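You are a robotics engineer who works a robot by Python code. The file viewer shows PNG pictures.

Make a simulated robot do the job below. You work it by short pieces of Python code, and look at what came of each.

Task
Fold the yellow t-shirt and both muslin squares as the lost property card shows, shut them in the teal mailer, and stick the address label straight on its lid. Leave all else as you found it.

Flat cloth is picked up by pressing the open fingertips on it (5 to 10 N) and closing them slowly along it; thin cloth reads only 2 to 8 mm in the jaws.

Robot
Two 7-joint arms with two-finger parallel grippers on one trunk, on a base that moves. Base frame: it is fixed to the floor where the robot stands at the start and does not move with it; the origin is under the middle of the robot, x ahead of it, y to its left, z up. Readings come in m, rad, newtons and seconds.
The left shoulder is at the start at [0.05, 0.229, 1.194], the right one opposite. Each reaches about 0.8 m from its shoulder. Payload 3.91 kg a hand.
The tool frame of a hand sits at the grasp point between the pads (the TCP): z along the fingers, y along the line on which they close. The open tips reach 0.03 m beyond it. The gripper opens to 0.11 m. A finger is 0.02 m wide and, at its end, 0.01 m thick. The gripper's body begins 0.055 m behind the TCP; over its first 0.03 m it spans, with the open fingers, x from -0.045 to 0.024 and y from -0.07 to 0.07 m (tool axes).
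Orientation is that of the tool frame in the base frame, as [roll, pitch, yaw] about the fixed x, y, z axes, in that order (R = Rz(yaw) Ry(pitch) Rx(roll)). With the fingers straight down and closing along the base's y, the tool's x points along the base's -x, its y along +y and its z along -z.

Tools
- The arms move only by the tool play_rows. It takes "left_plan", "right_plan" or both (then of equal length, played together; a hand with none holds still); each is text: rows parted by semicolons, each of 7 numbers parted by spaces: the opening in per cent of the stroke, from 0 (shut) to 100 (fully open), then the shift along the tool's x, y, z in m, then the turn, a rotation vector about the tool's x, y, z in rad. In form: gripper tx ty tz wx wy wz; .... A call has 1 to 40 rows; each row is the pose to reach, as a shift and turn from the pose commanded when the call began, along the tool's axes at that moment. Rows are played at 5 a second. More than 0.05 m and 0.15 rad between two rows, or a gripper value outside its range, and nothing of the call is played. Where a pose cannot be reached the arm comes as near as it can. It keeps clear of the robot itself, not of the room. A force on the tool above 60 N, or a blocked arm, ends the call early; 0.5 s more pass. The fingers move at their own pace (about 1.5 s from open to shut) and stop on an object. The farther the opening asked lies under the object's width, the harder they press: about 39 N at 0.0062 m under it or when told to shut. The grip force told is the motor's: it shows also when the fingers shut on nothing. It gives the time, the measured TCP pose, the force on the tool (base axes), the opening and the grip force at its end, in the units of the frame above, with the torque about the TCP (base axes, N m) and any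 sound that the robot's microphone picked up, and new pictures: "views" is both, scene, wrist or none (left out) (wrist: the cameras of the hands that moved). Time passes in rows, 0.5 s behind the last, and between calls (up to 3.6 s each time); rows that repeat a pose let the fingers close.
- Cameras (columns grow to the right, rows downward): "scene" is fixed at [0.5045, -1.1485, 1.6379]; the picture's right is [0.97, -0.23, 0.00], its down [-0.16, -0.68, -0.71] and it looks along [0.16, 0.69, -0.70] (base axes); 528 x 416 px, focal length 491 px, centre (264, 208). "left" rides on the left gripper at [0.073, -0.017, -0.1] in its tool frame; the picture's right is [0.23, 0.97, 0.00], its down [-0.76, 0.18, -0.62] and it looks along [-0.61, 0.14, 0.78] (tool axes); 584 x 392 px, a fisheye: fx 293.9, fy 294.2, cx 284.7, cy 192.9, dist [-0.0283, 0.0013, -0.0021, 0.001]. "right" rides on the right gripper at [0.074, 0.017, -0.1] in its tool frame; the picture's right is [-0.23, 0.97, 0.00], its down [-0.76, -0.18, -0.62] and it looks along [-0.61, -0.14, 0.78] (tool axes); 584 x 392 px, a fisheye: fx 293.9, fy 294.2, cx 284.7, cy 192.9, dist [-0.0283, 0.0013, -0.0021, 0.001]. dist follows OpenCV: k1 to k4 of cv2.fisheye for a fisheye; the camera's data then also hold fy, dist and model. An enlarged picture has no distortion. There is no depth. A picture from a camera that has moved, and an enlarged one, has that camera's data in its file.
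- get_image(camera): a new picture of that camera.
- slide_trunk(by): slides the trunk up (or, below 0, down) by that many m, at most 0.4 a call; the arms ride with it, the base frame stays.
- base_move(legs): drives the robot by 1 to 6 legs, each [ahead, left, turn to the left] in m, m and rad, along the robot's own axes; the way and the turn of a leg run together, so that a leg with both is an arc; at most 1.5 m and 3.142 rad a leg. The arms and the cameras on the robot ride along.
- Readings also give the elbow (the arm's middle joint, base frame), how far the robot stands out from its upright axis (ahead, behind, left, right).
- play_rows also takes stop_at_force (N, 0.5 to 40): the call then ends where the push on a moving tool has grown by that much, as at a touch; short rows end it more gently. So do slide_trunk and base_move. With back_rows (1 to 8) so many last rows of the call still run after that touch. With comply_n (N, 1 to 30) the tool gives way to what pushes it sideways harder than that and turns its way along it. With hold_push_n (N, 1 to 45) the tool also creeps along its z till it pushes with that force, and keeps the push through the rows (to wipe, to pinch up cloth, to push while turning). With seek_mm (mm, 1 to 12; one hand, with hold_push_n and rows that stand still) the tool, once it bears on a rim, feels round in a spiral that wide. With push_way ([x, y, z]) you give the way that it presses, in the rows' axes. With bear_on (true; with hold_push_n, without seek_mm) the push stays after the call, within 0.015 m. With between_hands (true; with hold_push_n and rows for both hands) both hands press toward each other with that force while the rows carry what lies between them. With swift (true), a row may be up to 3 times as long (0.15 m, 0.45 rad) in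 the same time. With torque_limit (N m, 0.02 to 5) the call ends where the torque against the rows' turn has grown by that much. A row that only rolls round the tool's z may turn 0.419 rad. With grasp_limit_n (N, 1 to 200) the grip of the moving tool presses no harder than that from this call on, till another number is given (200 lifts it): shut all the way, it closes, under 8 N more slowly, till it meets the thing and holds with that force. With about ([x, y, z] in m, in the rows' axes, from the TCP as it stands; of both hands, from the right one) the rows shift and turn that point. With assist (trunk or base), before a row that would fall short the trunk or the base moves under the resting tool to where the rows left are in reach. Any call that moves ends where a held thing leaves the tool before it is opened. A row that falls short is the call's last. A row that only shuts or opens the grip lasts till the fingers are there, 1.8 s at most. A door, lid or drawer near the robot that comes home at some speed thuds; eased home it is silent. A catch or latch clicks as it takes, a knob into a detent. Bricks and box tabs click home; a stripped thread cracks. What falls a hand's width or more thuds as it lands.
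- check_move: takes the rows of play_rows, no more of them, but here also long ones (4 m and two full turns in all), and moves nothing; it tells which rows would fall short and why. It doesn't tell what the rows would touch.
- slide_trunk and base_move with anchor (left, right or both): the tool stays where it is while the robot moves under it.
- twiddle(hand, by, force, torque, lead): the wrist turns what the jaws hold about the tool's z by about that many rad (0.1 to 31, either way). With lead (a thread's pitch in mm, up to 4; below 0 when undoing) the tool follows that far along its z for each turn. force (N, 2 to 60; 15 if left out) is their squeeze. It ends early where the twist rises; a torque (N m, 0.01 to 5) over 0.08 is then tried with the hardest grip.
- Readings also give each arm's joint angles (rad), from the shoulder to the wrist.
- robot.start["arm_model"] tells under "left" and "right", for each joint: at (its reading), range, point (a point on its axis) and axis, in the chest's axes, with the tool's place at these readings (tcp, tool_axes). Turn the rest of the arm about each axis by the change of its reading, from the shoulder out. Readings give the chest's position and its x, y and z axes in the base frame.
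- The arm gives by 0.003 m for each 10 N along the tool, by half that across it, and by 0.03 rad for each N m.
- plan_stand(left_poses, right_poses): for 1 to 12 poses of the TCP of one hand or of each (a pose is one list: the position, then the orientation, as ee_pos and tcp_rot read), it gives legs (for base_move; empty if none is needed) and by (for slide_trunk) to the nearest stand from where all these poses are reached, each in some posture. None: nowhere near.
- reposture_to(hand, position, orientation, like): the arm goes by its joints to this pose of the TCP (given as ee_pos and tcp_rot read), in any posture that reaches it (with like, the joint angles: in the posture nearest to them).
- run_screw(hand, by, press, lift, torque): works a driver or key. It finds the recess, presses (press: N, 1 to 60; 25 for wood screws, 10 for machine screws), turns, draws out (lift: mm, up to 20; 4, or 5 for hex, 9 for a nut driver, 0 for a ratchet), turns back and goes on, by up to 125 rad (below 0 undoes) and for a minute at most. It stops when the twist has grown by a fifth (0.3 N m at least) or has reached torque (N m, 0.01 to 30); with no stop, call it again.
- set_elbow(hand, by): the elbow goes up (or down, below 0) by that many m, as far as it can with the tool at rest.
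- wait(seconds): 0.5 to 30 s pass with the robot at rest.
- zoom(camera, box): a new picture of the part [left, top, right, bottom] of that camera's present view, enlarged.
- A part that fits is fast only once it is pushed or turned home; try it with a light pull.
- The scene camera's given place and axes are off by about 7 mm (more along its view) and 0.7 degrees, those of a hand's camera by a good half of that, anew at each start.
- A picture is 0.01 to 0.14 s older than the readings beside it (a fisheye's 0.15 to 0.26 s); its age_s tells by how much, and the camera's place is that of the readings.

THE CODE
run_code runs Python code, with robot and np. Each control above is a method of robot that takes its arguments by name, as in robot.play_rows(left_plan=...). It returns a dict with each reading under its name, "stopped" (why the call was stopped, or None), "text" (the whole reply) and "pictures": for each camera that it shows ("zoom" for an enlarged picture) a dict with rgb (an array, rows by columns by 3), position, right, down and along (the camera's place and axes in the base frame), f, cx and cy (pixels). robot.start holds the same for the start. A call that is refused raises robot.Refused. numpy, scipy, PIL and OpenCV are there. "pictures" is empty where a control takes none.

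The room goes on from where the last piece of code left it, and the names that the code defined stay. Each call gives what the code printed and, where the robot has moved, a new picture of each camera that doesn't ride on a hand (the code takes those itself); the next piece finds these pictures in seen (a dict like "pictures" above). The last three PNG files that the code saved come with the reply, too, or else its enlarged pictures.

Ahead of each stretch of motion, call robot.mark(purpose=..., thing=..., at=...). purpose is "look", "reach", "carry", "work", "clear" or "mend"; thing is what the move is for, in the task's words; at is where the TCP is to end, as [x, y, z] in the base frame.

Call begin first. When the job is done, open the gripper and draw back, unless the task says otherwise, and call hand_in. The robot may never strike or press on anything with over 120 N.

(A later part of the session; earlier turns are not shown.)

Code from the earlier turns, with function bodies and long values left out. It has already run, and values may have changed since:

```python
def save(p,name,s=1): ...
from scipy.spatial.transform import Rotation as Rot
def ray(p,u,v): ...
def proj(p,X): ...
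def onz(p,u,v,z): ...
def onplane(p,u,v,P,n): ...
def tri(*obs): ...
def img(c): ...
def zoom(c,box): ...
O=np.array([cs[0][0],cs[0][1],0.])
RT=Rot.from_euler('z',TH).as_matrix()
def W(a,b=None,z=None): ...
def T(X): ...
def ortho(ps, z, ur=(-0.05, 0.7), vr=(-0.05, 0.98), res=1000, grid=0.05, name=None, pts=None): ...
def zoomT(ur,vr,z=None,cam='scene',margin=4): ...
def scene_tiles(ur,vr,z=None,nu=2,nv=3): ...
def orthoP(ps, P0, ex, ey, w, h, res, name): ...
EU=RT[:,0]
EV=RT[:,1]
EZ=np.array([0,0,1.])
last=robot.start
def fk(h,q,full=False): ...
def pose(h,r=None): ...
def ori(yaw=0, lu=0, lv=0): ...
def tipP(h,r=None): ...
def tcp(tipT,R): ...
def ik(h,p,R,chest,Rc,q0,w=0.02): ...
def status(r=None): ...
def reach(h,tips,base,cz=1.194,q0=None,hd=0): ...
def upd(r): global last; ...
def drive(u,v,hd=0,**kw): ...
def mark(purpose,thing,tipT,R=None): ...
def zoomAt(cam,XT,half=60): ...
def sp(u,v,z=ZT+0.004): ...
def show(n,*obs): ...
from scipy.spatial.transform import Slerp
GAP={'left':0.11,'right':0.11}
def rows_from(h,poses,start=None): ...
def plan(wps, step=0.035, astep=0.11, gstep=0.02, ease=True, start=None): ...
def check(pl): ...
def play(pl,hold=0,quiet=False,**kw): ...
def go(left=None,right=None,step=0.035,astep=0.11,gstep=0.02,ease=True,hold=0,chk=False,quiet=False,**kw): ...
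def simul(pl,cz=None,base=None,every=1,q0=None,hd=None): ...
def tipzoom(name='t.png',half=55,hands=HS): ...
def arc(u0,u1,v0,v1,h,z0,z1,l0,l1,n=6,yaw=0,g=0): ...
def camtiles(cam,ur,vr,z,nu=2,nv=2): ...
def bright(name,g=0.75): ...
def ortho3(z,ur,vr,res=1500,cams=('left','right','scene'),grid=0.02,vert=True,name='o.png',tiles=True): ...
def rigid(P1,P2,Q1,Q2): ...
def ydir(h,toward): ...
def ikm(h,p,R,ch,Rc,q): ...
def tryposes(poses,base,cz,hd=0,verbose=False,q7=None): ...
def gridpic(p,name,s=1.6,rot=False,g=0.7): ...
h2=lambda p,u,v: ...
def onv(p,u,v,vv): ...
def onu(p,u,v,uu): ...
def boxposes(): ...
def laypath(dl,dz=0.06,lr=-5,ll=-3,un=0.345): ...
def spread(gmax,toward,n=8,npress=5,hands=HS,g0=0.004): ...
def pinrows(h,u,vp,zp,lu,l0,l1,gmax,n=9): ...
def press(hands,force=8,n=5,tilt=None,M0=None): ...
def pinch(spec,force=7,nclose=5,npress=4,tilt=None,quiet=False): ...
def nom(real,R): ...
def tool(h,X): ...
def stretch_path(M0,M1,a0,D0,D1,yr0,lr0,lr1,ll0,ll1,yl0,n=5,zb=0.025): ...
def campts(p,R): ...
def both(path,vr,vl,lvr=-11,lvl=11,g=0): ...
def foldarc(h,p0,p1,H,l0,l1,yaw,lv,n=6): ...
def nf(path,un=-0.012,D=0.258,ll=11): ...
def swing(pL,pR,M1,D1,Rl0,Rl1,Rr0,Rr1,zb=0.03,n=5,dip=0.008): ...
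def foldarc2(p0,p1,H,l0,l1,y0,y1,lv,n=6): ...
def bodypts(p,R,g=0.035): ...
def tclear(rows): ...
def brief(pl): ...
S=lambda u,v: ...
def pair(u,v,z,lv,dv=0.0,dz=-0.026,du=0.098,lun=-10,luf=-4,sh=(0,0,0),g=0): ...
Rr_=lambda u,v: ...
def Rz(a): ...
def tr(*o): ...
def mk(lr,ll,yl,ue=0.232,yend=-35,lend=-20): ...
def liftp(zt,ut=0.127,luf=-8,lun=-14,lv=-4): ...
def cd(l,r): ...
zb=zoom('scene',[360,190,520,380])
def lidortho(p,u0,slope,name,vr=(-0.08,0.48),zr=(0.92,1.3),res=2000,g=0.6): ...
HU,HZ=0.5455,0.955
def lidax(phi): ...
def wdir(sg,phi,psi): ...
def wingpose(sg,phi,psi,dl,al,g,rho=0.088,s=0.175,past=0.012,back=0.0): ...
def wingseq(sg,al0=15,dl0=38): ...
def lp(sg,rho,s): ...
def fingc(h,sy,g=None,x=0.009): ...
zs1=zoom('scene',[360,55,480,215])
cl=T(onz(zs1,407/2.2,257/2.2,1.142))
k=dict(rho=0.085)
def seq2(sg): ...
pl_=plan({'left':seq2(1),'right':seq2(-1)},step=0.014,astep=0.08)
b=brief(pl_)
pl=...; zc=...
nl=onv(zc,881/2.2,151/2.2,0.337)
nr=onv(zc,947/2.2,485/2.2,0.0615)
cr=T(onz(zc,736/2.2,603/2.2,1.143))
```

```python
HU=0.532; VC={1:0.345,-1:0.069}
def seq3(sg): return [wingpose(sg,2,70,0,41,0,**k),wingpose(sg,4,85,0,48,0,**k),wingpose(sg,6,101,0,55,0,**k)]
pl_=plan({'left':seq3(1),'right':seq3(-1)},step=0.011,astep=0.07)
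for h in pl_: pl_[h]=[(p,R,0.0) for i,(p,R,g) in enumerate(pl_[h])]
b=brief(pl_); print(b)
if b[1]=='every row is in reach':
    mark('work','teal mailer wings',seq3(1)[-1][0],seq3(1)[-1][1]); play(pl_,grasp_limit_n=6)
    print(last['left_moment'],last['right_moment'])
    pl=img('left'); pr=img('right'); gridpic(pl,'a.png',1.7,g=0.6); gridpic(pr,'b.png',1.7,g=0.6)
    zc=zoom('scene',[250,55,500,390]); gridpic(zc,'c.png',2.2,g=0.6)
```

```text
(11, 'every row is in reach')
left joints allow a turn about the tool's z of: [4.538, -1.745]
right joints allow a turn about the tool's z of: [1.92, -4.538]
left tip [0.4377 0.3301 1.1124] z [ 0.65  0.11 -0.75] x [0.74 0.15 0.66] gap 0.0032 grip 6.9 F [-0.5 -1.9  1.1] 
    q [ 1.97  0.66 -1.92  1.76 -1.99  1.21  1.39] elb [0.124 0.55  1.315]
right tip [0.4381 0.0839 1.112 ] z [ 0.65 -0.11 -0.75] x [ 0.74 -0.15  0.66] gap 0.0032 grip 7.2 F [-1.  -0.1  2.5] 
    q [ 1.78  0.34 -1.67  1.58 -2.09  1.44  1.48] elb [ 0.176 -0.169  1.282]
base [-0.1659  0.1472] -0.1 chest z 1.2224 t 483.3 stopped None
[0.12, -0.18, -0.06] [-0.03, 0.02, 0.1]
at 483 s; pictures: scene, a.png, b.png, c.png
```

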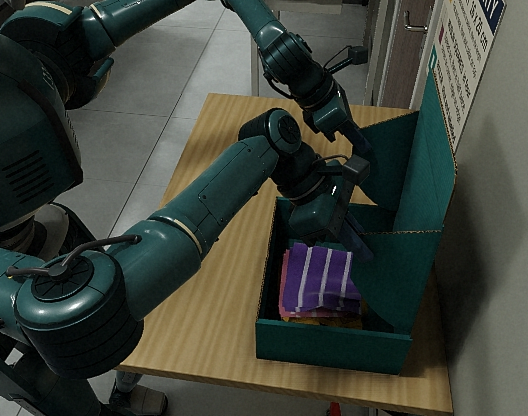

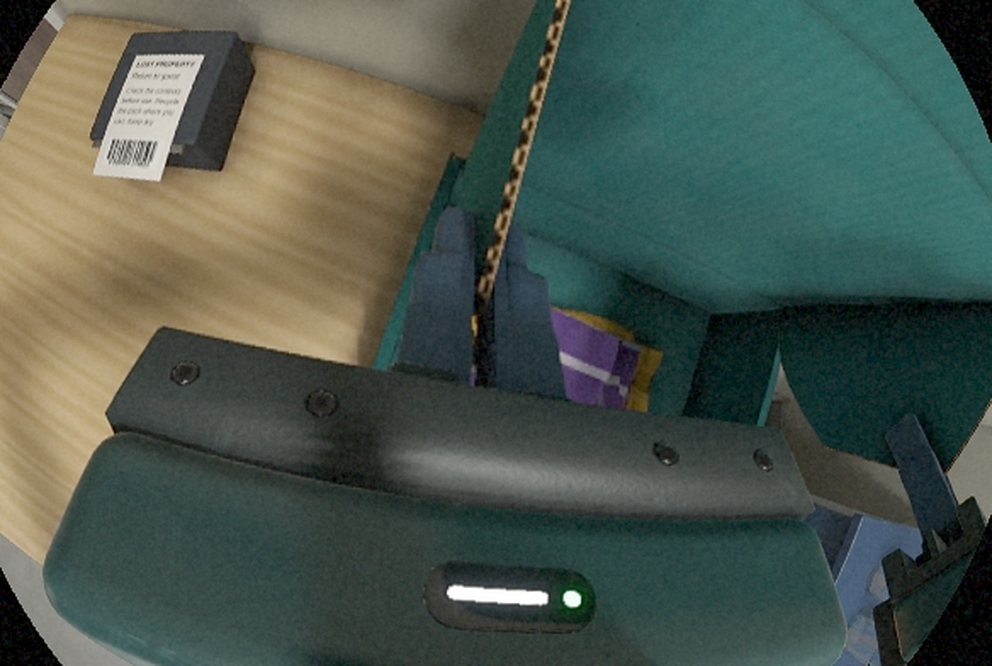

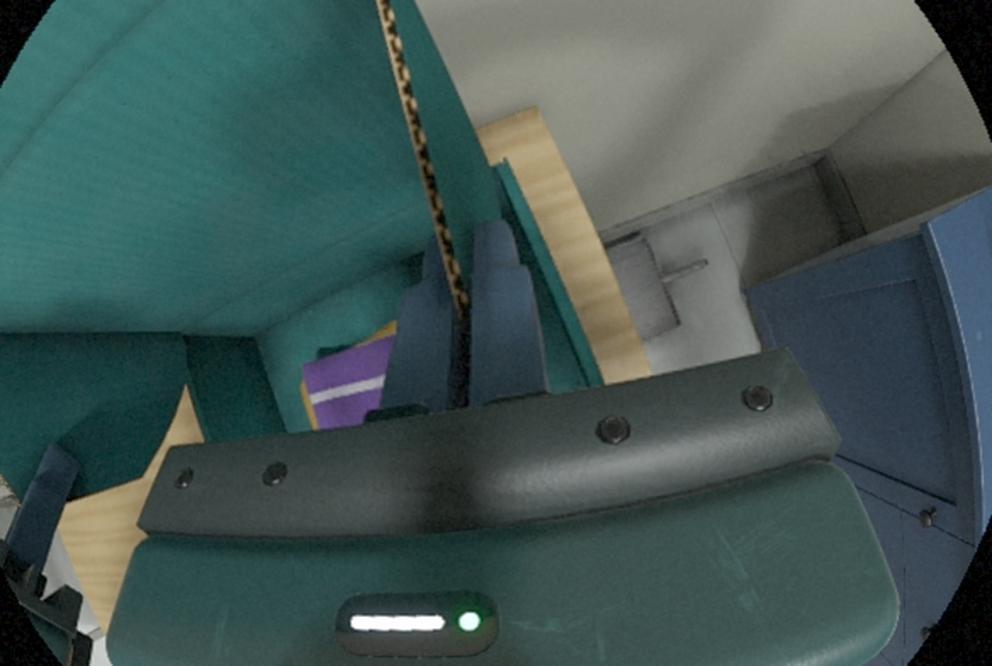

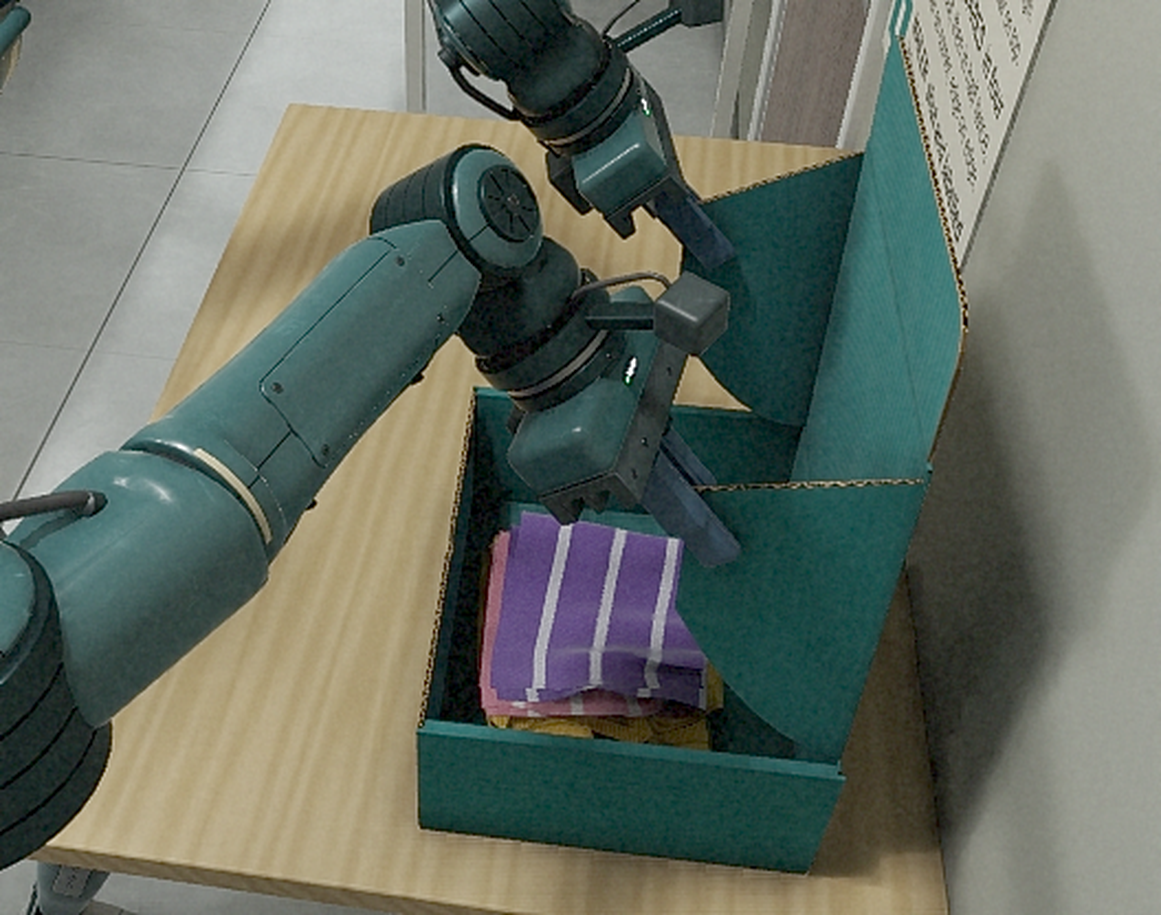

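```python
for n,a in [('front-left rim',(475,388)),('front-right rim',(418,728)),('back-right rim',(843,776))]: print(n,T(onz(zc,a[0]/2.2,a[1]/2.2,0.949)))
print('back right foot',T(onz(zc,807/2.2,874/2.2,0.8325)),'front right foot',T(onz(zc,419/2.2,828/2.2,0.8325)))
nl=onv(zc,862/2.2,155/2.2,0.337); nr=onv(zc,923/2.2,483/2.2,0.0615); print('notches',nl,nr)
print('L cam hinge corners',T(onz(pl,457/1.7,158/1.7,0.955)),T(onz(pl,779/1.7,312/1.7,0.955)))
print('R cam hinge corners',T(onz(pr,503/1.7,162/1.7,0.955)),T(onz(pr,185/1.7,335/1.7,0.955)))
print('L cam left wall inner top',T(onz(pl,395/1.7,345/1.7,0.955)),'outer',T(onz(pl,374/1.7,362/1.7,0.955)))
print('R cam right wall inner top',T(onz(pr,588/1.7,384/1.7,0.955)),'outer',T(onz(pr,603/1.7,382/1.7,0.955)))
```

```text
front-left rim [0.2849 0.3415 0.949 ]
front-right rim [0.2879 0.0457 0.949 ]
back-right rim [0.5348 0.049  0.949 ]
back right foot [0.5363 0.0479 0.8325] front right foot [0.2874 0.0442 0.8325]
notches [0.5181 0.337  1.179 ] [0.5235 0.0615 1.1825]
L cam hinge corners [0.5276 0.353  0.955 ] [0.5279 0.0781 0.955 ]
R cam hinge corners [0.5274 0.065  0.955 ] [0.5139 0.3447 0.955 ]
L cam left wall inner top [0.4021 0.3457 0.955 ] outer [0.3879 0.3541 0.955 ]
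R cam right wall inner top [0.3773 0.0667 0.955 ] outer [0.3752 0.0577 0.955 ]
at 483 s; pictures: none, as the robot has not moved
```

```python
HUs={1:0.526,-1:0.529}; VC={1:0.344,-1:0.070}; fit={}
for h,sg in (('left',1),('right',-1)):
    p,R=pose(h); X=tipP(h)-0.015*(RT.T@R[:,2]); er,n_=lidax(3); d=X-np.array([HUs[sg],VC[sg],HZ])
    s=d@er; a=d@n_; b_=sg*d[1]; fit[sg]=dict(rho=np.hypot(a,b_),s=s,past=0.015); print(h,fit[sg],np.degrees(np.arctan2(a,b_)))
def wp(sg,phi,psi,al,g=0,**kw):
    global HU
    HU=HUs[sg]; k2=dict(fit[sg]); k2.update(kw); return wingpose(sg,phi,psi,0,al,g,**k2)
print(wp(1,3,100.5,52)[0],tipP('left'),np.degrees(Rot.from_matrix(wp(1,3,100.5,52)[1].T@pose('left')[1]).as_rotvec()))
def seq4(sg,E=(52,70)): return [wp(sg,15,99,52),wp(sg,28,97,56),wp(sg,40,95,63),wp(sg,E[0],94,E[1])]
for E in [(52,70),(48,70),(48,68)]:
    print(E,brief(plan({'left':seq4(1,E),'right':seq4(-1,E)},step=0.013,astep=0.06)))
```

```text
left {'rho': np.float64(0.09038332940957057), 's': np.float64(0.17358394843699193), 'past': 0.015} 99.89170549453358
right {'rho': np.float64(0.09306802158802491), 's': np.float64(0.17327739644094944), 'past': 0.015} 99.56195586898666
[0.4379 0.3292 1.1124] [0.4377 0.3301 1.1124] [-0.2707  0.081  -0.2783]
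(52, 70) (15, [('left', 'row 10, 11, 12, 13, 14, 15', 'joint 3, 5 at its end ', '0.004 m and 0.017')])
(48, 70) (14, [('left', 'row 11, 12, 13, 14', 'joint 3, 5 at its end ', '0.015 m and 0.035')])
(48, 68) (14, [('left', 'row 11, 12, 13, 14', 'joint 3, 5 at its end ', '0.015 m and 0.035')])
at 483 s; pictures: scene
```

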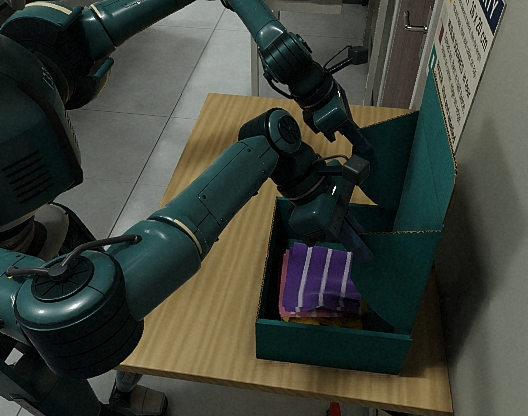

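```python
print(check(plan({'left':seq4(1),'right':seq4(-1)},step=0.013,astep=0.06)))
def seq5(sg,A,E=50): return [wp(sg,15,99,A[0]),wp(sg,28,97,A[1]),wp(sg,40,95,A[2]),wp(sg,E,94,A[3])]
for A,E in [((54,60,68,76),50),((54,62,70,74),45),((54,62,72,82),52)]:
    print(A,E,brief(plan({'left':seq5(1,A,E)},step=0.013,astep=0.06)))
am=robot.start['arm_model']['left']; print([j['range'] for j in am['joints']] if 'joints' in am else am)
```

```text
15 rows: left hand would fall short: row 10, 11, 12, 13, 14, 15 (row 10: joint 3, 5 at its end (1 is at the shoulder); short by 0.004 m and 0.017 rad; another posture of the arm reaches the last pose; with assist the robot looks for a place from which the rows are in reach)
left hand would fall short: row 10, 11, 12, 13, 14, 15 (row 10: joint 3, 5 at its end (1 is at the shoulder); short by 0.004 m and 0.017 rad; another posture of the arm reaches the last pose; with assist the robot looks for a place from which the rows are in reach)
(54, 60, 68, 76) 50 (14, [('left', 'row 11, 12, 13, 14', 'joint 3, 5 at its end ', '0.005 m and 0.017')])
(54, 62, 70, 74) 45 (13, [('left', 'row 13', 'joint 3, 5 at its end ', '0.007 m and 0.017')])
(54, 62, 72, 82) 52 (14, [('left', 'row 13, 14', 'joint 3, 5 at its end ', '0.013 m and 0.017')])
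{'at': [1.92911, 0.19687, -1.49086, 1.75022, -1.20148, 1.65195, -1.55509], 'range': [[-1.15192, 2.96706], [-0.40143, 2.56563], [-2.56563, 2.56563], [0.03491, 2.51327], [-2.86234, 2.86234], [-2.00713, 2.00713], [-3.00197, 3.00197]], 'point': [[0.05, 0.1646, 0.0], [0.05, 0.229, 0.0], [0.1354, 0.2472, 0.032], [0.3378, 0.2701, 0.1095], [0.3553, 0.1748, 0.1244], [0.3529, -0.0286, 0.1406], [0.3531, -0.0285, 0.0856]], 'axis': [[0.0, -1.0, 0.0], [-0.3507, 0.0, 0.9365], [-0.9184, -0.1956, -0.3439], [0.3642, -0.0783, -0.928], [0.0118, 0.9968, -0.0795], [0.9999, -0.0115, 0.0045], [-0.0045, -0.0015, 1.0]], 'slides': [False, False, False, False, False, False, False], 'tcp': [0.3537, -0.0283, -0.0494], 'tool_axes': [[-1.0, -0.0042, -0.0045], [-0.0042, 1.0, 0.0015], [0.0045, 0.0015, -1.0]]}
at 483 s; pictures: scene
```

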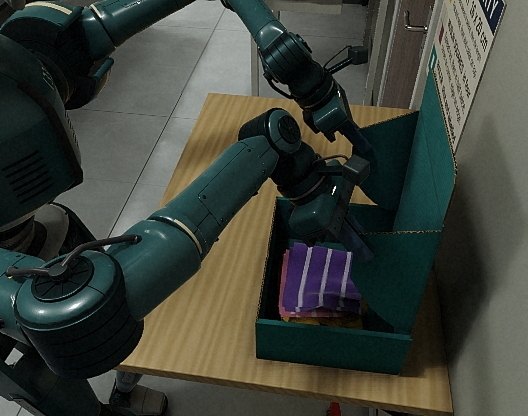

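```python
sl_=[wp(1,15,99,54),wp(1,28,97,62),wp(1,41,95,71)]
sr_=[wp(-1,15,99,52),wp(-1,28,97,54),wp(-1,41,95,58)]
print(brief(plan({'left':sl_,'right':sr_},step=0.013,astep=0.06)))
print(brief(plan({'right':sr_+[wp(-1,50,93,62)]},step=0.013,astep=0.06)))
for w_ in (sr_[-1],wp(-1,50,93,62)):
    R=RT.T@w_[1]; print(w_[0],[(w_[0]-b*R[:,2]-0.045*R[:,0]).round(3) for b in (0.085,0.115)])
```

```text
(12, 'every row is in reach')
(14, 'every row is in reach')
[0.3597 0.0774 1.0205] [array([0.265, 0.085, 1.003]), array([0.237, 0.086, 1.011])]
[0.3512 0.0745 0.9921] [array([0.259, 0.079, 0.966]), array([0.229, 0.079, 0.972])]
at 483 s; pictures: scene
```

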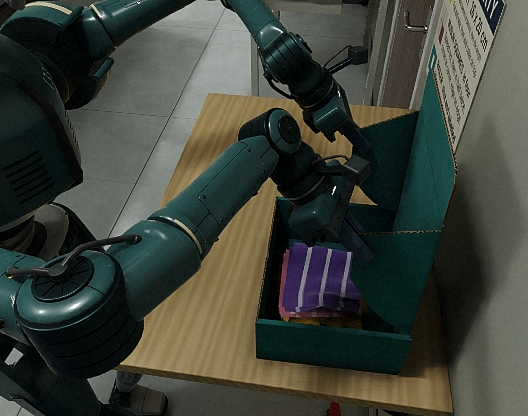

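```python
mark('work','teal mailer lid',sr_[-1][0],sr_[-1][1])
go(left=sl_,right=sr_,step=0.011,astep=0.055)
print(last['left_moment'],last['right_moment'])
pl=img('left'); pr=img('right'); gridpic(pl,'a.png',1.7,g=0.55); gridpic(pr,'b.png',1.7,g=0.55)
zc=zoom('scene',[230,120,470,390]); gridpic(zc,'c.png',2.2,g=0.55)
```

```text
left joints allow a turn about the tool's z of: [5.236, -1.047]
right joints allow a turn about the tool's z of: [0.524, -5.76]
left tip [0.3574 0.3361 1.0184] z [ 0.87  0.03 -0.5 ] x [0.49 0.09 0.86] gap 0.0035 grip 7.0 F [ 0.5 -1.4 -2.3] 
    q [ 1.83  0.81 -2.23  2.24 -2.87  1.24  2.01] elb [0.106 0.587 1.269]
right tip [0.3592 0.0775 1.0202] z [ 0.95 -0.05 -0.29] x [ 0.29 -0.08  0.95] gap 0.0032 grip 8.0 F [ 0.5 -1.8  6. ] 
    q [ 1.78  0.24 -2.28  2.07 -2.87  1.6   2.36] elb [ 0.185 -0.141  1.274]
base [-0.1659  0.1472] -0.1 chest z 1.2227 t 486.5 stopped None
[0.2, -0.32, 0.19] [0.25, 0.18, 0.01]
at 487 s; pictures: scene, a.png, b.png, c.png
```

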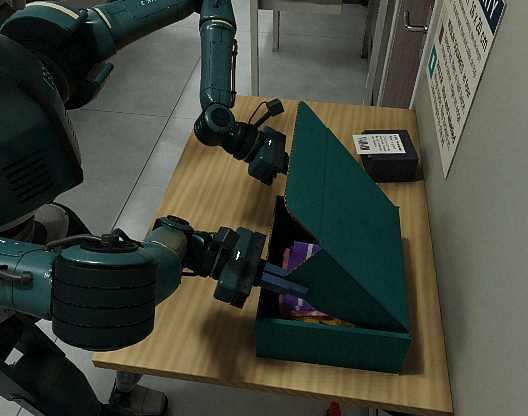

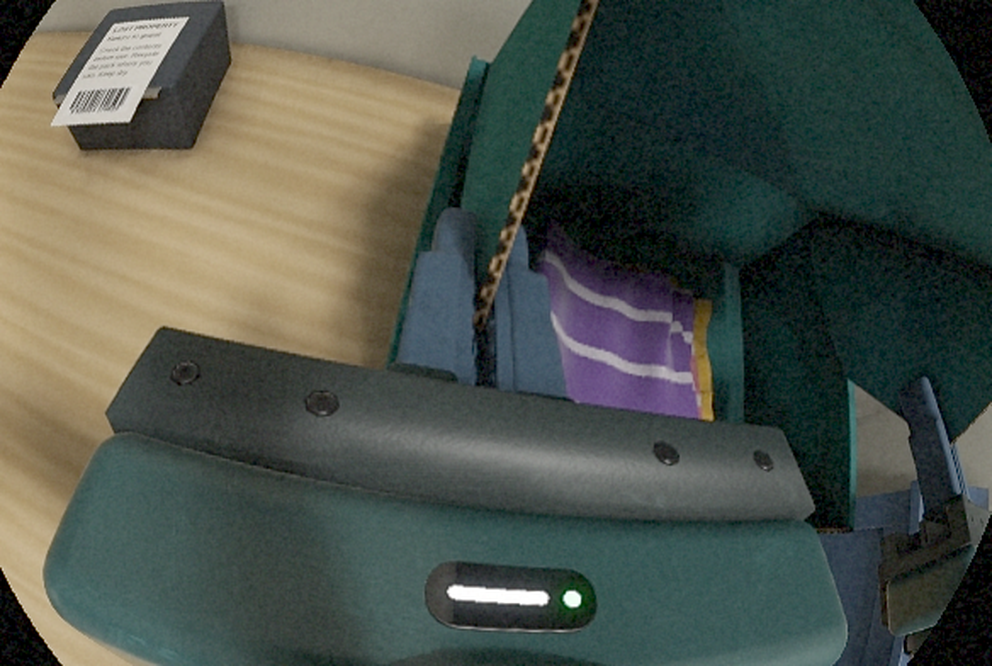

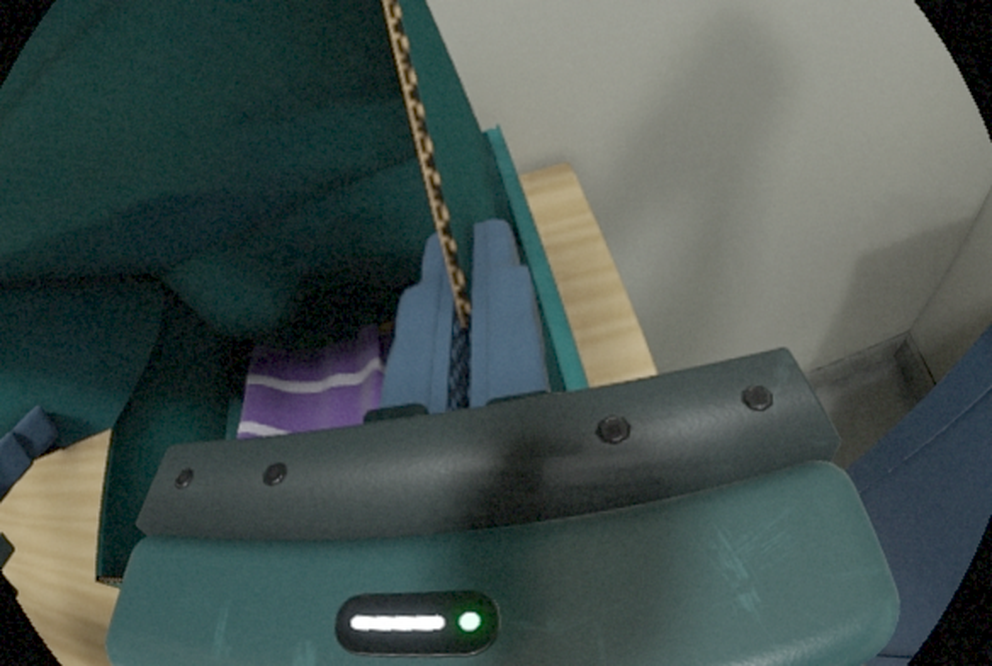

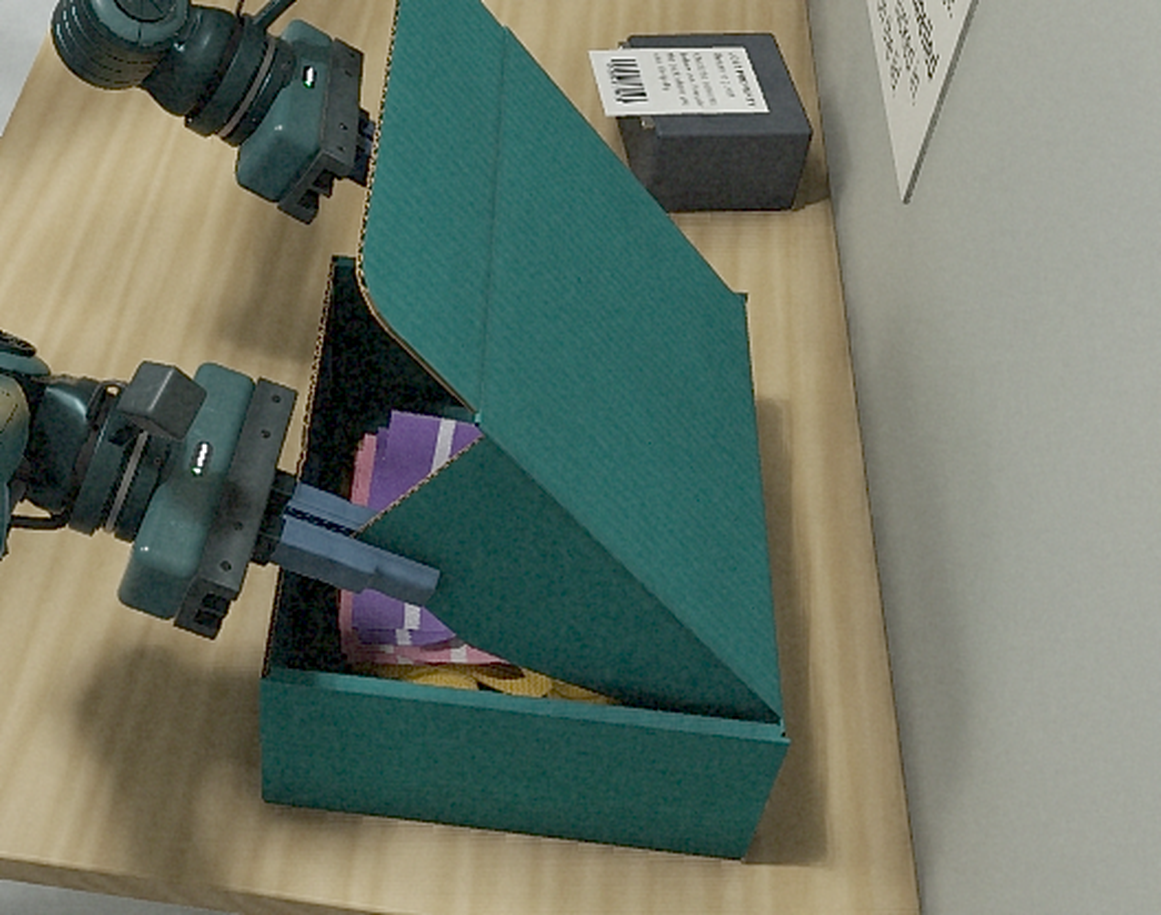

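```python
print('front right foot',T(onz(zc,264/2.2,802/2.2,0.8325)),'back right foot',onv(zc,743/2.2,858/2.2,0.048))
print('front-right rim',onv(zc,261/2.2,677/2.2,0.0457),'back-right rim',onv(zc,789/2.2,741/2.2,0.049),'front-left',onv(zc,333/2.2,258/2.2,0.3415),'back-left',onv(zc,747/2.2,294/2.2,0.342))
print('flap crease R',onv(zc,478/2.2,418/2.2,0.062),'L',onv(zc,506/2.2,30/2.2,0.334),'flap tip',onv(zc,359/2.2,265/2.2,0.09))
print('wing corner',onv(zc,352/2.2,537/2.2,0.07))
```

```text
front right foot [0.2876 0.0472 0.8325] back right foot [0.5347 0.048  0.8384]
front-right rim [0.2877 0.0457 0.9542] back-right rim [0.5346 0.049  0.9503] front-left [0.2854 0.3415 0.9516] back-left [0.5294 0.342  0.9549]
flap crease R [0.3752 0.062  1.136 ] L [0.373 0.334 1.132] flap tip [0.3227 0.09   1.187 ]
wing corner [0.3262 0.07   1.0385]
at 487 s; pictures: none, as the robot has not moved
```

```python
def handpts(h,p,R,g):
    P=[]; sy=-1 if h=='left' else 1
    for s in (-1,1):
        for z in np.linspace(-0.055,0.03,8):
            for x in (-0.01,0.01):
                for y in (g/2,g/2+(0.01 if z>0.005 else 0.016)): P.append((x,s*y,z))
    for z in (-0.055,-0.085,-0.11):
        for x in np.linspace(-0.045,0.028,5):
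            for y in np.linspace(-0.07,0.07,8): P.append((x,y,z))
    for x in (0.04,0.06,0.085,0.11):
        for y in (-0.022,0,0.022):
            for z in (-0.08,-0.105,-0.135): P.append((x,sy*0.017+y,z))
    X=p+np.array(P)@R.T
    return (X-O)@np.column_stack([EU,EV,EZ])
def rectd(X,o,a,la,v0,v1):
    d=X-o; s=d@a; nn=np.array([a[2],0,-a[0]]); t=d@nn
    ds=np.maximum(0,np.maximum(-s,s-la)); dv=np.maximum(0,np.maximum(v0-X[:,1],X[:,1]-v1))
    return np.sqrt(ds**2+dv**2+t**2).min()
HU=0.528; LL=0.24
def lidclear(h,rows,phi,chi=0):
    er,n_=lidax(phi); H=np.array([HU,0,HZ]); f=np.cos(np.radians(chi))*er+np.sin(np.radians(chi))*n_
    return [(round(rectd(handpts(h,*r),H,er,LL,0.068,0.345),3),round(rectd(handpts(h,*r),H+LL*er,f,0.079,0.075,0.34),3)) for r in rows]
def flappose(phi,chi,gam=132,rho=0.045,g=0.072,off=0.0,v=0.205,yaw=90):
    er,n_=lidax(phi); c=np.radians(chi); f=np.cos(c)*er+np.sin(c)*n_; fo=np.sin(c)*er-np.cos(c)*n_
    ga=np.radians(gam); z=np.cos(ga)*er+np.sin(ga)*n_; y=-np.sin(ga)*er+np.cos(ga)*n_
    Cp=np.array([HU,v,HZ])+LL*er+rho*f+(0.002+off)*fo
    extra=max(0,0.008*(y@fo))
    tip=Cp+extra*fo+y*g/2
    return (tip,ori(yaw,-(phi+gam-180),0),g)
p,R=pose('left'); zl_=RT.T@R[:,2]; t0=tipP('left')
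PH=48
wl=[(t0,R,0.02),(t0-0.05*zl_+[0,0.004,0],R,0.025),((0.255,0.365,1.11),ori(165,-48,3),0.04),((0.27,0.34,1.215),ori(125,-22,3),0.06),(flappose(PH,0,off=0.05)[0]+[0,0.025,0],ori(95,-3,0),0.072),flappose(PH,0,off=0.012)]
r1=wp(-1,PH,93,62); r1=(r1[0]+[0,0,-0.002],r1[1],0); r0=(tipP('right'),pose('right')[1],0)
rm=((r0[0]+r1[0])/2,Slerp([0,1],Rot.from_matrix([r0[1],r1[1]]))(0.5).as_matrix(),0)
wr=[r0,rm,r1,r1,r1,r1]
pl_=plan({'left':wl,'right':wr},step=[0.02,0.022,0.035,0.035,0.035,0.022],astep=0.12,gstep=0.008)
print([np.round(w_[0],3).tolist() for w_ in wl]); print(brief(pl_)); print(lidclear('left',pl_['left'],PH))
HU=0.528
```

```text
[[0.357, 0.336, 1.018], [0.314, 0.338, 1.043], [0.255, 0.365, 1.11], [0.27, 0.34, 1.215], [0.391, 0.23, 1.188], [0.365, 0.205, 1.16]]
(24, [('left', 'row 7, 8, 9, 10', 'joint 4 at its end ', '0.009 m and 0.035')])
[(np.float64(0.055), np.float64(0.007)), (np.float64(0.055), np.float64(0.007)), (np.float64(0.055), np.float64(0.007)), (np.float64(0.058), np.float64(0.01)), (np.float64(0.064), np.float64(0.018)), (np.float64(0.068), np.float64(0.038)), (np.float64(0.074), np.float64(0.061)), (np.float64(0.086), np.float64(0.07)), (np.float64(0.093), np.float64(0.063)), (np.float64(0.093), np.float64(0.051)), (np.float64(0.097), np.float64(0.042)), (np.float64(0.104), np.float64(0.039)), (np.float64(0.112), np.float64(0.043)), (np.float64(0.119), np.float64(0.05)), (np.float64(0.123), np.float64(0.056)), (np.float64(0.122), np.float64(0.057)), (np.float64(0.112), np.float64(0.048)), (np.float64(0.1), np.float64(0.034)), (np.float64(0.09), np.float64(0.03)), (np.float64(0.078), np.float64(0.043)), (np.float64(0.072), np.float64(0.048)), (np.float64(0.063), np.float64(0.039)), (np.float64(0.053), np.float64(0.023)), (np.float64(0.049), np.float64(0.012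))]
at 487 s; pictures: scene
```

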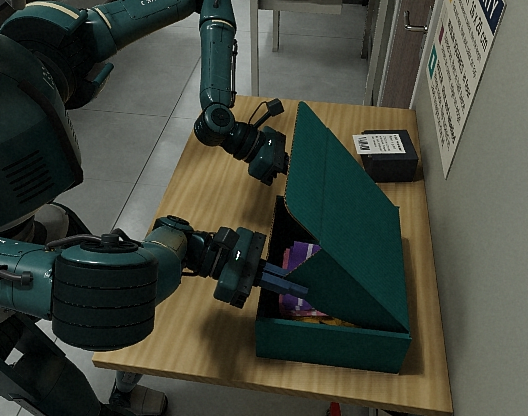

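```python
wl=[(t0,R,0.02),(t0-0.045*zl_+[0,0.004,0],ori(178,-56,3),0.025),((0.31,0.40,1.09),ori(165,-40,6),0.04),((0.335,0.375,1.195),ori(125,-18,5),0.06),((0.372,0.245,1.2),ori(95,-3,1),0.072),flappose(PH,0,off=0.012)]
pl_=plan({'left':wl,'right':wr},step=[0.02,0.022,0.035,0.035,0.035,0.022],astep=0.12,gstep=0.008)
print(brief(pl_)); print(np.array(lidclear('left',pl_['left'],PH)).T); print(np.array(lidclear('left',pl_['left'][:8],41)).T)
```

```text
(23, 'every row is in reach')
[[0.054 0.054 0.054 0.06  0.067 0.062 0.054 0.051 0.048 0.048 0.054 0.064 0.074 0.081 0.083 0.083 0.082 0.082 0.082 0.083 0.072 0.057 0.049]
 [0.007 0.007 0.007 0.008 0.014 0.022 0.037 0.03  0.033 0.027 0.022 0.018 0.021 0.026 0.026 0.024 0.03  0.037 0.043 0.044 0.035 0.021 0.013]]
[[0.063 0.063 0.063 0.072 0.092 0.088 0.083 0.078]
 [0.019 0.019 0.019 0.021 0.029 0.026 0.042 0.059]]
at 487 s; pictures: scene
```

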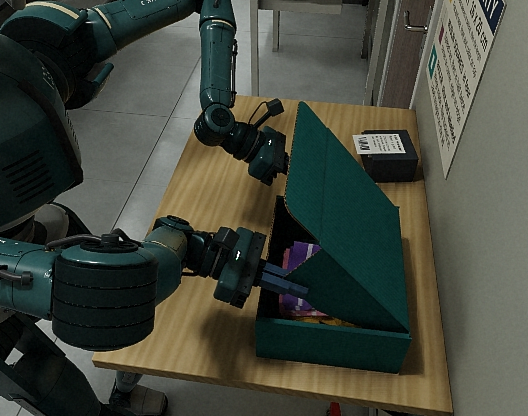

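```python
wl[1]=(t0-0.052*zl_+[0,0.004,0],ori(178,-55,3),0.025)
pl_=plan({'left':wl,'right':wr},step=[0.02,0.022,0.035,0.035,0.035,0.022],astep=0.12,gstep=0.008)
b=brief(pl_); print(b)
if b[1]=='every row is in reach':
    mark('reach','teal mailer flap',wl[-1][0],wl[-1][1]); play(pl_)
    print(last['left_moment'],last['right_moment'])
    pl=img('left'); pr=img('right'); gridpic(pl,'a.png',1.7,g=0.55); gridpic(pr,'b.png',1.7,g=0.55)
    zc=zoom('scene',[230,120,470,390]); gridpic(zc,'c.png',2.2,g=0.55)
```

```text
(24, 'every row is in reach')
left joints allow a turn about the tool's z of: [2.269, -4.014]
right joints allow a turn about the tool's z of: [0.349, -5.585]
left tip [0.3656 0.2043 1.1601] z [ 0.  0. -1.] x [-0. -1. -0.] gap 0.0717 grip 0.1 F [ 0.3 -0.6 -0.1] 
    q [ 2.05  0.22 -1.86  1.15 -1.07  1.61 -0.7 ] elb [0.16  0.422 1.359]
right tip [0.3526 0.0749 0.9965] z [ 0.97 -0.02 -0.25] x [ 0.25 -0.04  0.97] gap 0.0028 grip 7.3 F [-0.1 -1.2  3.6] 
    q [ 1.85  0.07 -2.5   2.06 -2.87  1.6   2.59] elb [ 0.186 -0.092  1.293]
base [-0.1659  0.1472] -0.1 chest z 1.2225 t 492.2 stopped None
[0.1, 0.01, 0.0] [0.17, 0.23, 0.08]
at 492 s; pictures: scene, a.png, b.png, c.png
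```

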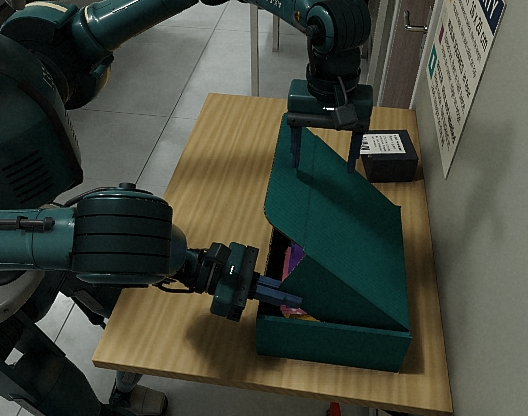

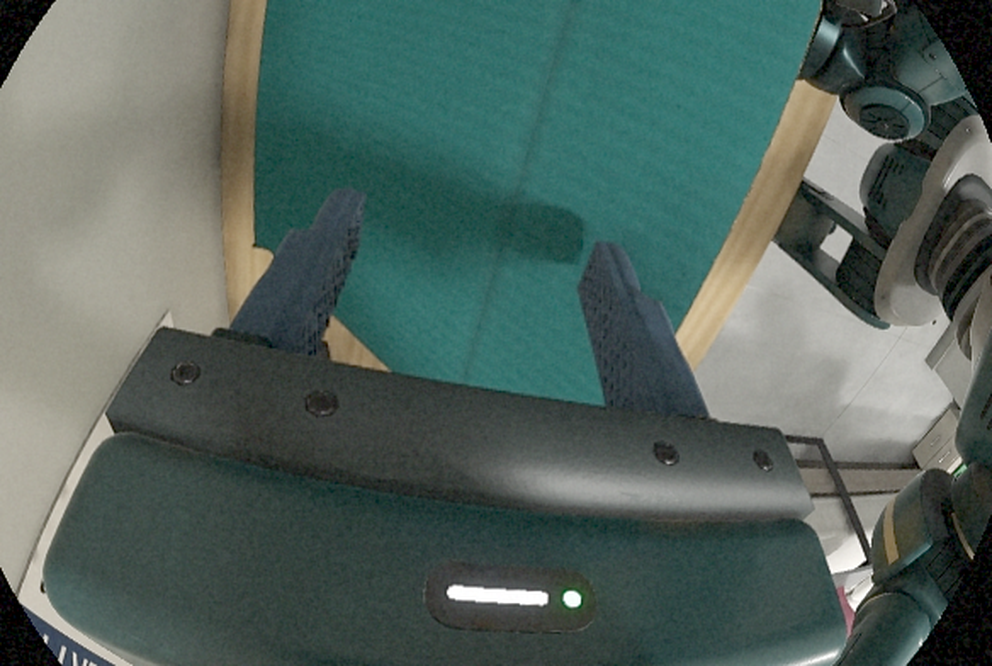

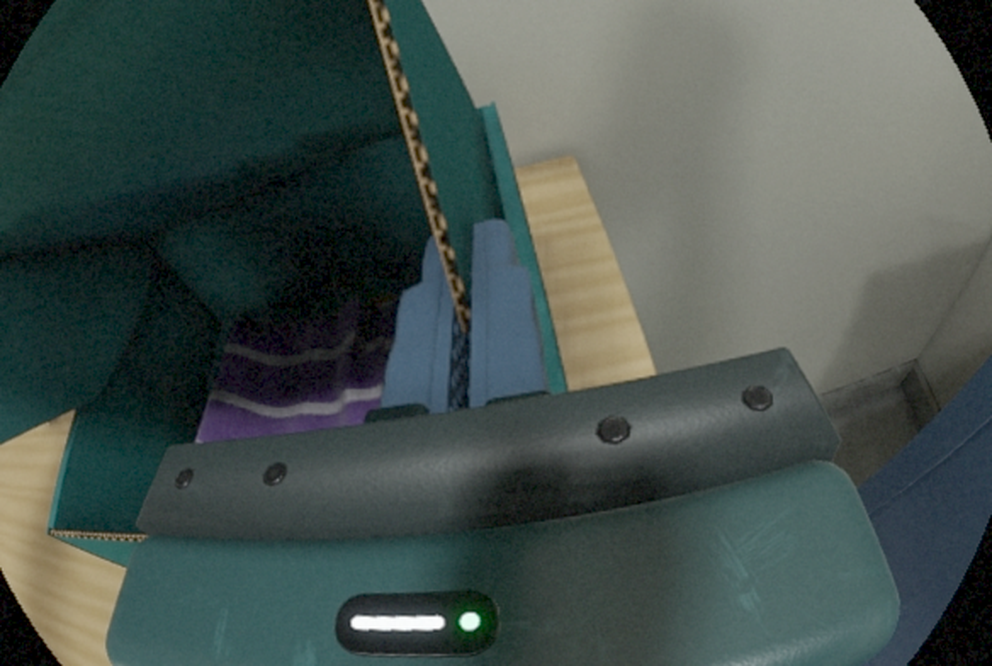

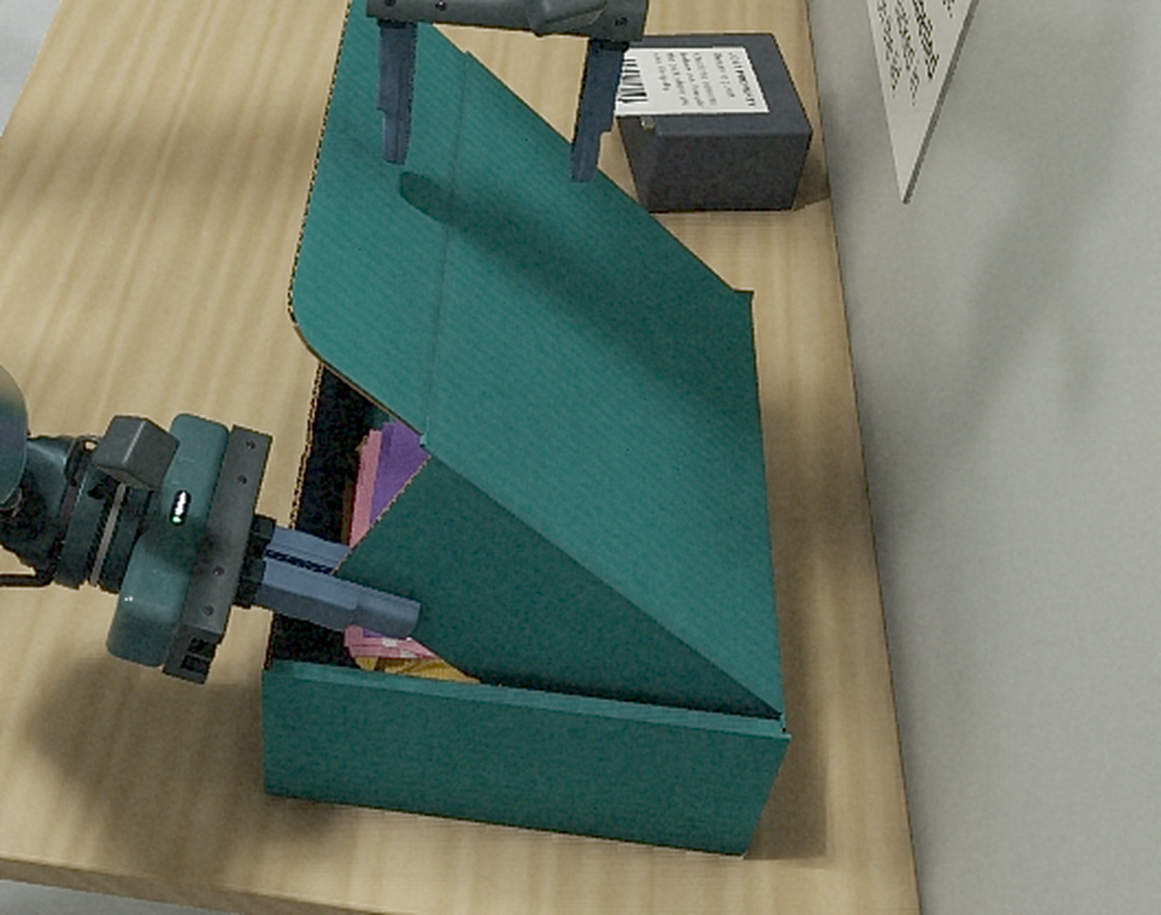

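```python
tL=tipP('left')
a=onv(zc,406/2.2,164/2.2,tL[1]-0.01-0.007); b=onv(zc,571/2.2,180/2.2,tL[1]-0.01-0.007); print('fingers (scene)',a,b,'told',tL,GAP['left'])
for dv in (0,0.005):
    cR=onv(zc,425/2.2,440/2.2,0.062+dv); cL=onv(zc,468/2.2,55/2.2,0.334+dv); hR=onv(zc,782/2.2,715/2.2,0.062+dv); hL=onv(zc,737/2.2,291/2.2,0.334+dv); ft=onv(zc,291/2.2,300/2.2,0.09+dv)
    print(dv,'crease',cR,cL,'hinge',hR,hL,'tip',ft,'phi',np.degrees(np.arctan2(hR[0]-cR[0],cR[2]-hR[2])),np.hypot(hR[0]-cR[0],cR[2]-hR[2]))
    print('  foot',onv(zc,267/2.2,793/2.2,0.0455+dv),onv(zc,744/2.2,855/2.2,0.048+dv),'rim',onv(zc,263/2.2,671/2.2,0.0457+dv))
# crease from the left camera, two points
for q in [(576,0),(520,205),(468,372)]:
    print(T(onz(pl,q[0]/1.7,q[1]/1.7,1.117)),T(onz(pl,q[0]/1.7,q[1]/1.7,1.125)))
```

```text
fingers (scene) [0.3335 0.1873 1.1591] [0.4066 0.1873 1.1586] told [0.3656 0.2043 1.1601] 0.072
0 crease [0.3549 0.062  1.1192] [0.3548 0.334  1.1143] hinge [0.5321 0.062  0.9511] [0.5216 0.334  0.964 ] tip [0.2957 0.09   1.1638] phi 46.50364817060899 0.24421860155557237
  foot [0.2896 0.0455 0.8455] [0.5346 0.048  0.8416] rim [0.2888 0.0457 0.9595]
0.005 crease [0.3549 0.067  1.1133] [0.3547 0.339  1.1106] hinge [0.534  0.067  0.9434] [0.5227 0.339  0.9593] tip [0.2949 0.095  1.1588] phi 46.50364817060892 0.24695298772803623
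  foot [0.2888 0.0505 0.8362] [0.5365 0.053  0.8324] rim [0.2879 0.0507 0.9516]
[0.3537 0.1232 1.117 ] [0.3551 0.1235 1.125 ]
[0.3523 0.2038 1.117 ] [0.3537 0.2003 1.125 ]
[0.3536 0.2932 1.117 ] [0.355  0.2857 1.125 ]
at 492 s; pictures: none, as the robot has not moved
```

```python
HU=0.529; HZ=0.953; PH=47.5
wl=[flappose(PH,c,v=0.208) for c in (5,25,45,65,85,100,114)]
print([np.round(w_[0],3).tolist() for w_ in wl])
pl_=plan({'left':wl},step=0.009); b=brief(pl_); print(b)
print(np.array(lidclear('left',pl_['left'],PH)).T[0])
print('right hand vs flap',[lidclear('right',[(pose('right')[0],pose('right')[1],0.003)],PH,c)[0][1] for c in (0,30,50,70,90,114)])
```

```text
[[0.356, 0.208, 1.148], [0.346, 0.208, 1.132], [0.343, 0.208, 1.115], [0.346, 0.208, 1.099], [0.354, 0.208, 1.086], [0.362, 0.208, 1.078], [0.372, 0.208, 1.073]]
(14, 'every row is in reach')
[0.049 0.047 0.045 0.039 0.031 0.024 0.017 0.012 0.007 0.004 0.003 0.004 0.005 0.006]
right hand vs flap [np.float64(0.042), np.float64(0.003), np.float64(0.007), np.float64(0.021), np.float64(0.022), np.float64(0.025)]
at 492 s; pictures: scene
```

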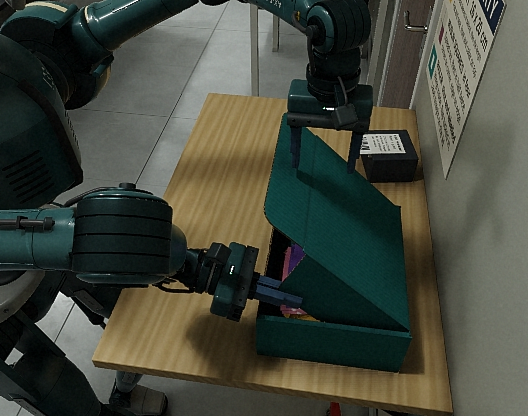

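```python
for q in [(178,445),(165,420),(157,485),(225,425),(270,437)]:
    print(q,onv(zc,q[0]/2.2,q[1]/2.2,0.04),onv(zc,q[0]/2.2,q[1]/2.2,0.07))
print(T(pr['position']))
```

```text
(178, 445) [0.2569 0.04   1.1252] [0.2494 0.07   1.089 ]
(165, 420) [0.2524 0.04   1.1397] [0.2445 0.07   1.1045]
(157, 485) [0.2468 0.04   1.098 ] [0.2385 0.07   1.0599]
(225, 425) [0.2765 0.04   1.1407] [0.2704 0.07   1.1055]
(270, 437) [0.2944 0.04   1.1364] [0.2896 0.07   1.101 ]
[0.244  0.0566 1.0992]
at 492 s; pictures: none, as the robot has not moved
```

```python
mark('work','teal mailer flap',wl[-1][0],wl[-1][1]); play(pl_)
print(last['left_moment'],last['right_moment'])
pl=img('left'); pr=img('right'); gridpic(pl,'a.png',1.7,g=0.55); gridpic(pr,'b.png',1.7,g=0.55)
zc=zoom('scene',[230,120,470,390]); gridpic(zc,'c.png',2.2,g=0.55)
```

```text
left joints allow a turn about the tool's z of: [2.269, -3.84]
left tip [0.3696 0.2081 1.0753] z [-0.03 -0.   -1.  ] x [-0. -1.  0.] gap 0.0721 grip 1.7 F [-3.   0.3  5.3] 
    q [ 1.91  0.24 -1.91  1.22 -1.15  1.48 -0.68] elb [0.174 0.431 1.319]
right tip [0.3538 0.0742 0.9955] z [ 0.97 -0.03 -0.25] x [ 0.25 -0.04  0.97] gap 0.0028 grip 7.3 F [ 3.  -1.9 -1.9] 
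    q [ 1.85  0.07 -2.5   2.05 -2.85  1.6   2.59] elb [ 0.186 -0.092  1.292]
base [-0.1659  0.1472] -0.1 chest z 1.2225 t 495.3 stopped None
[0.22, 0.29, -0.04] [0.14, 0.47, -0.18]
at 496 s; pictures: scene, a.png, b.png, c.png
```

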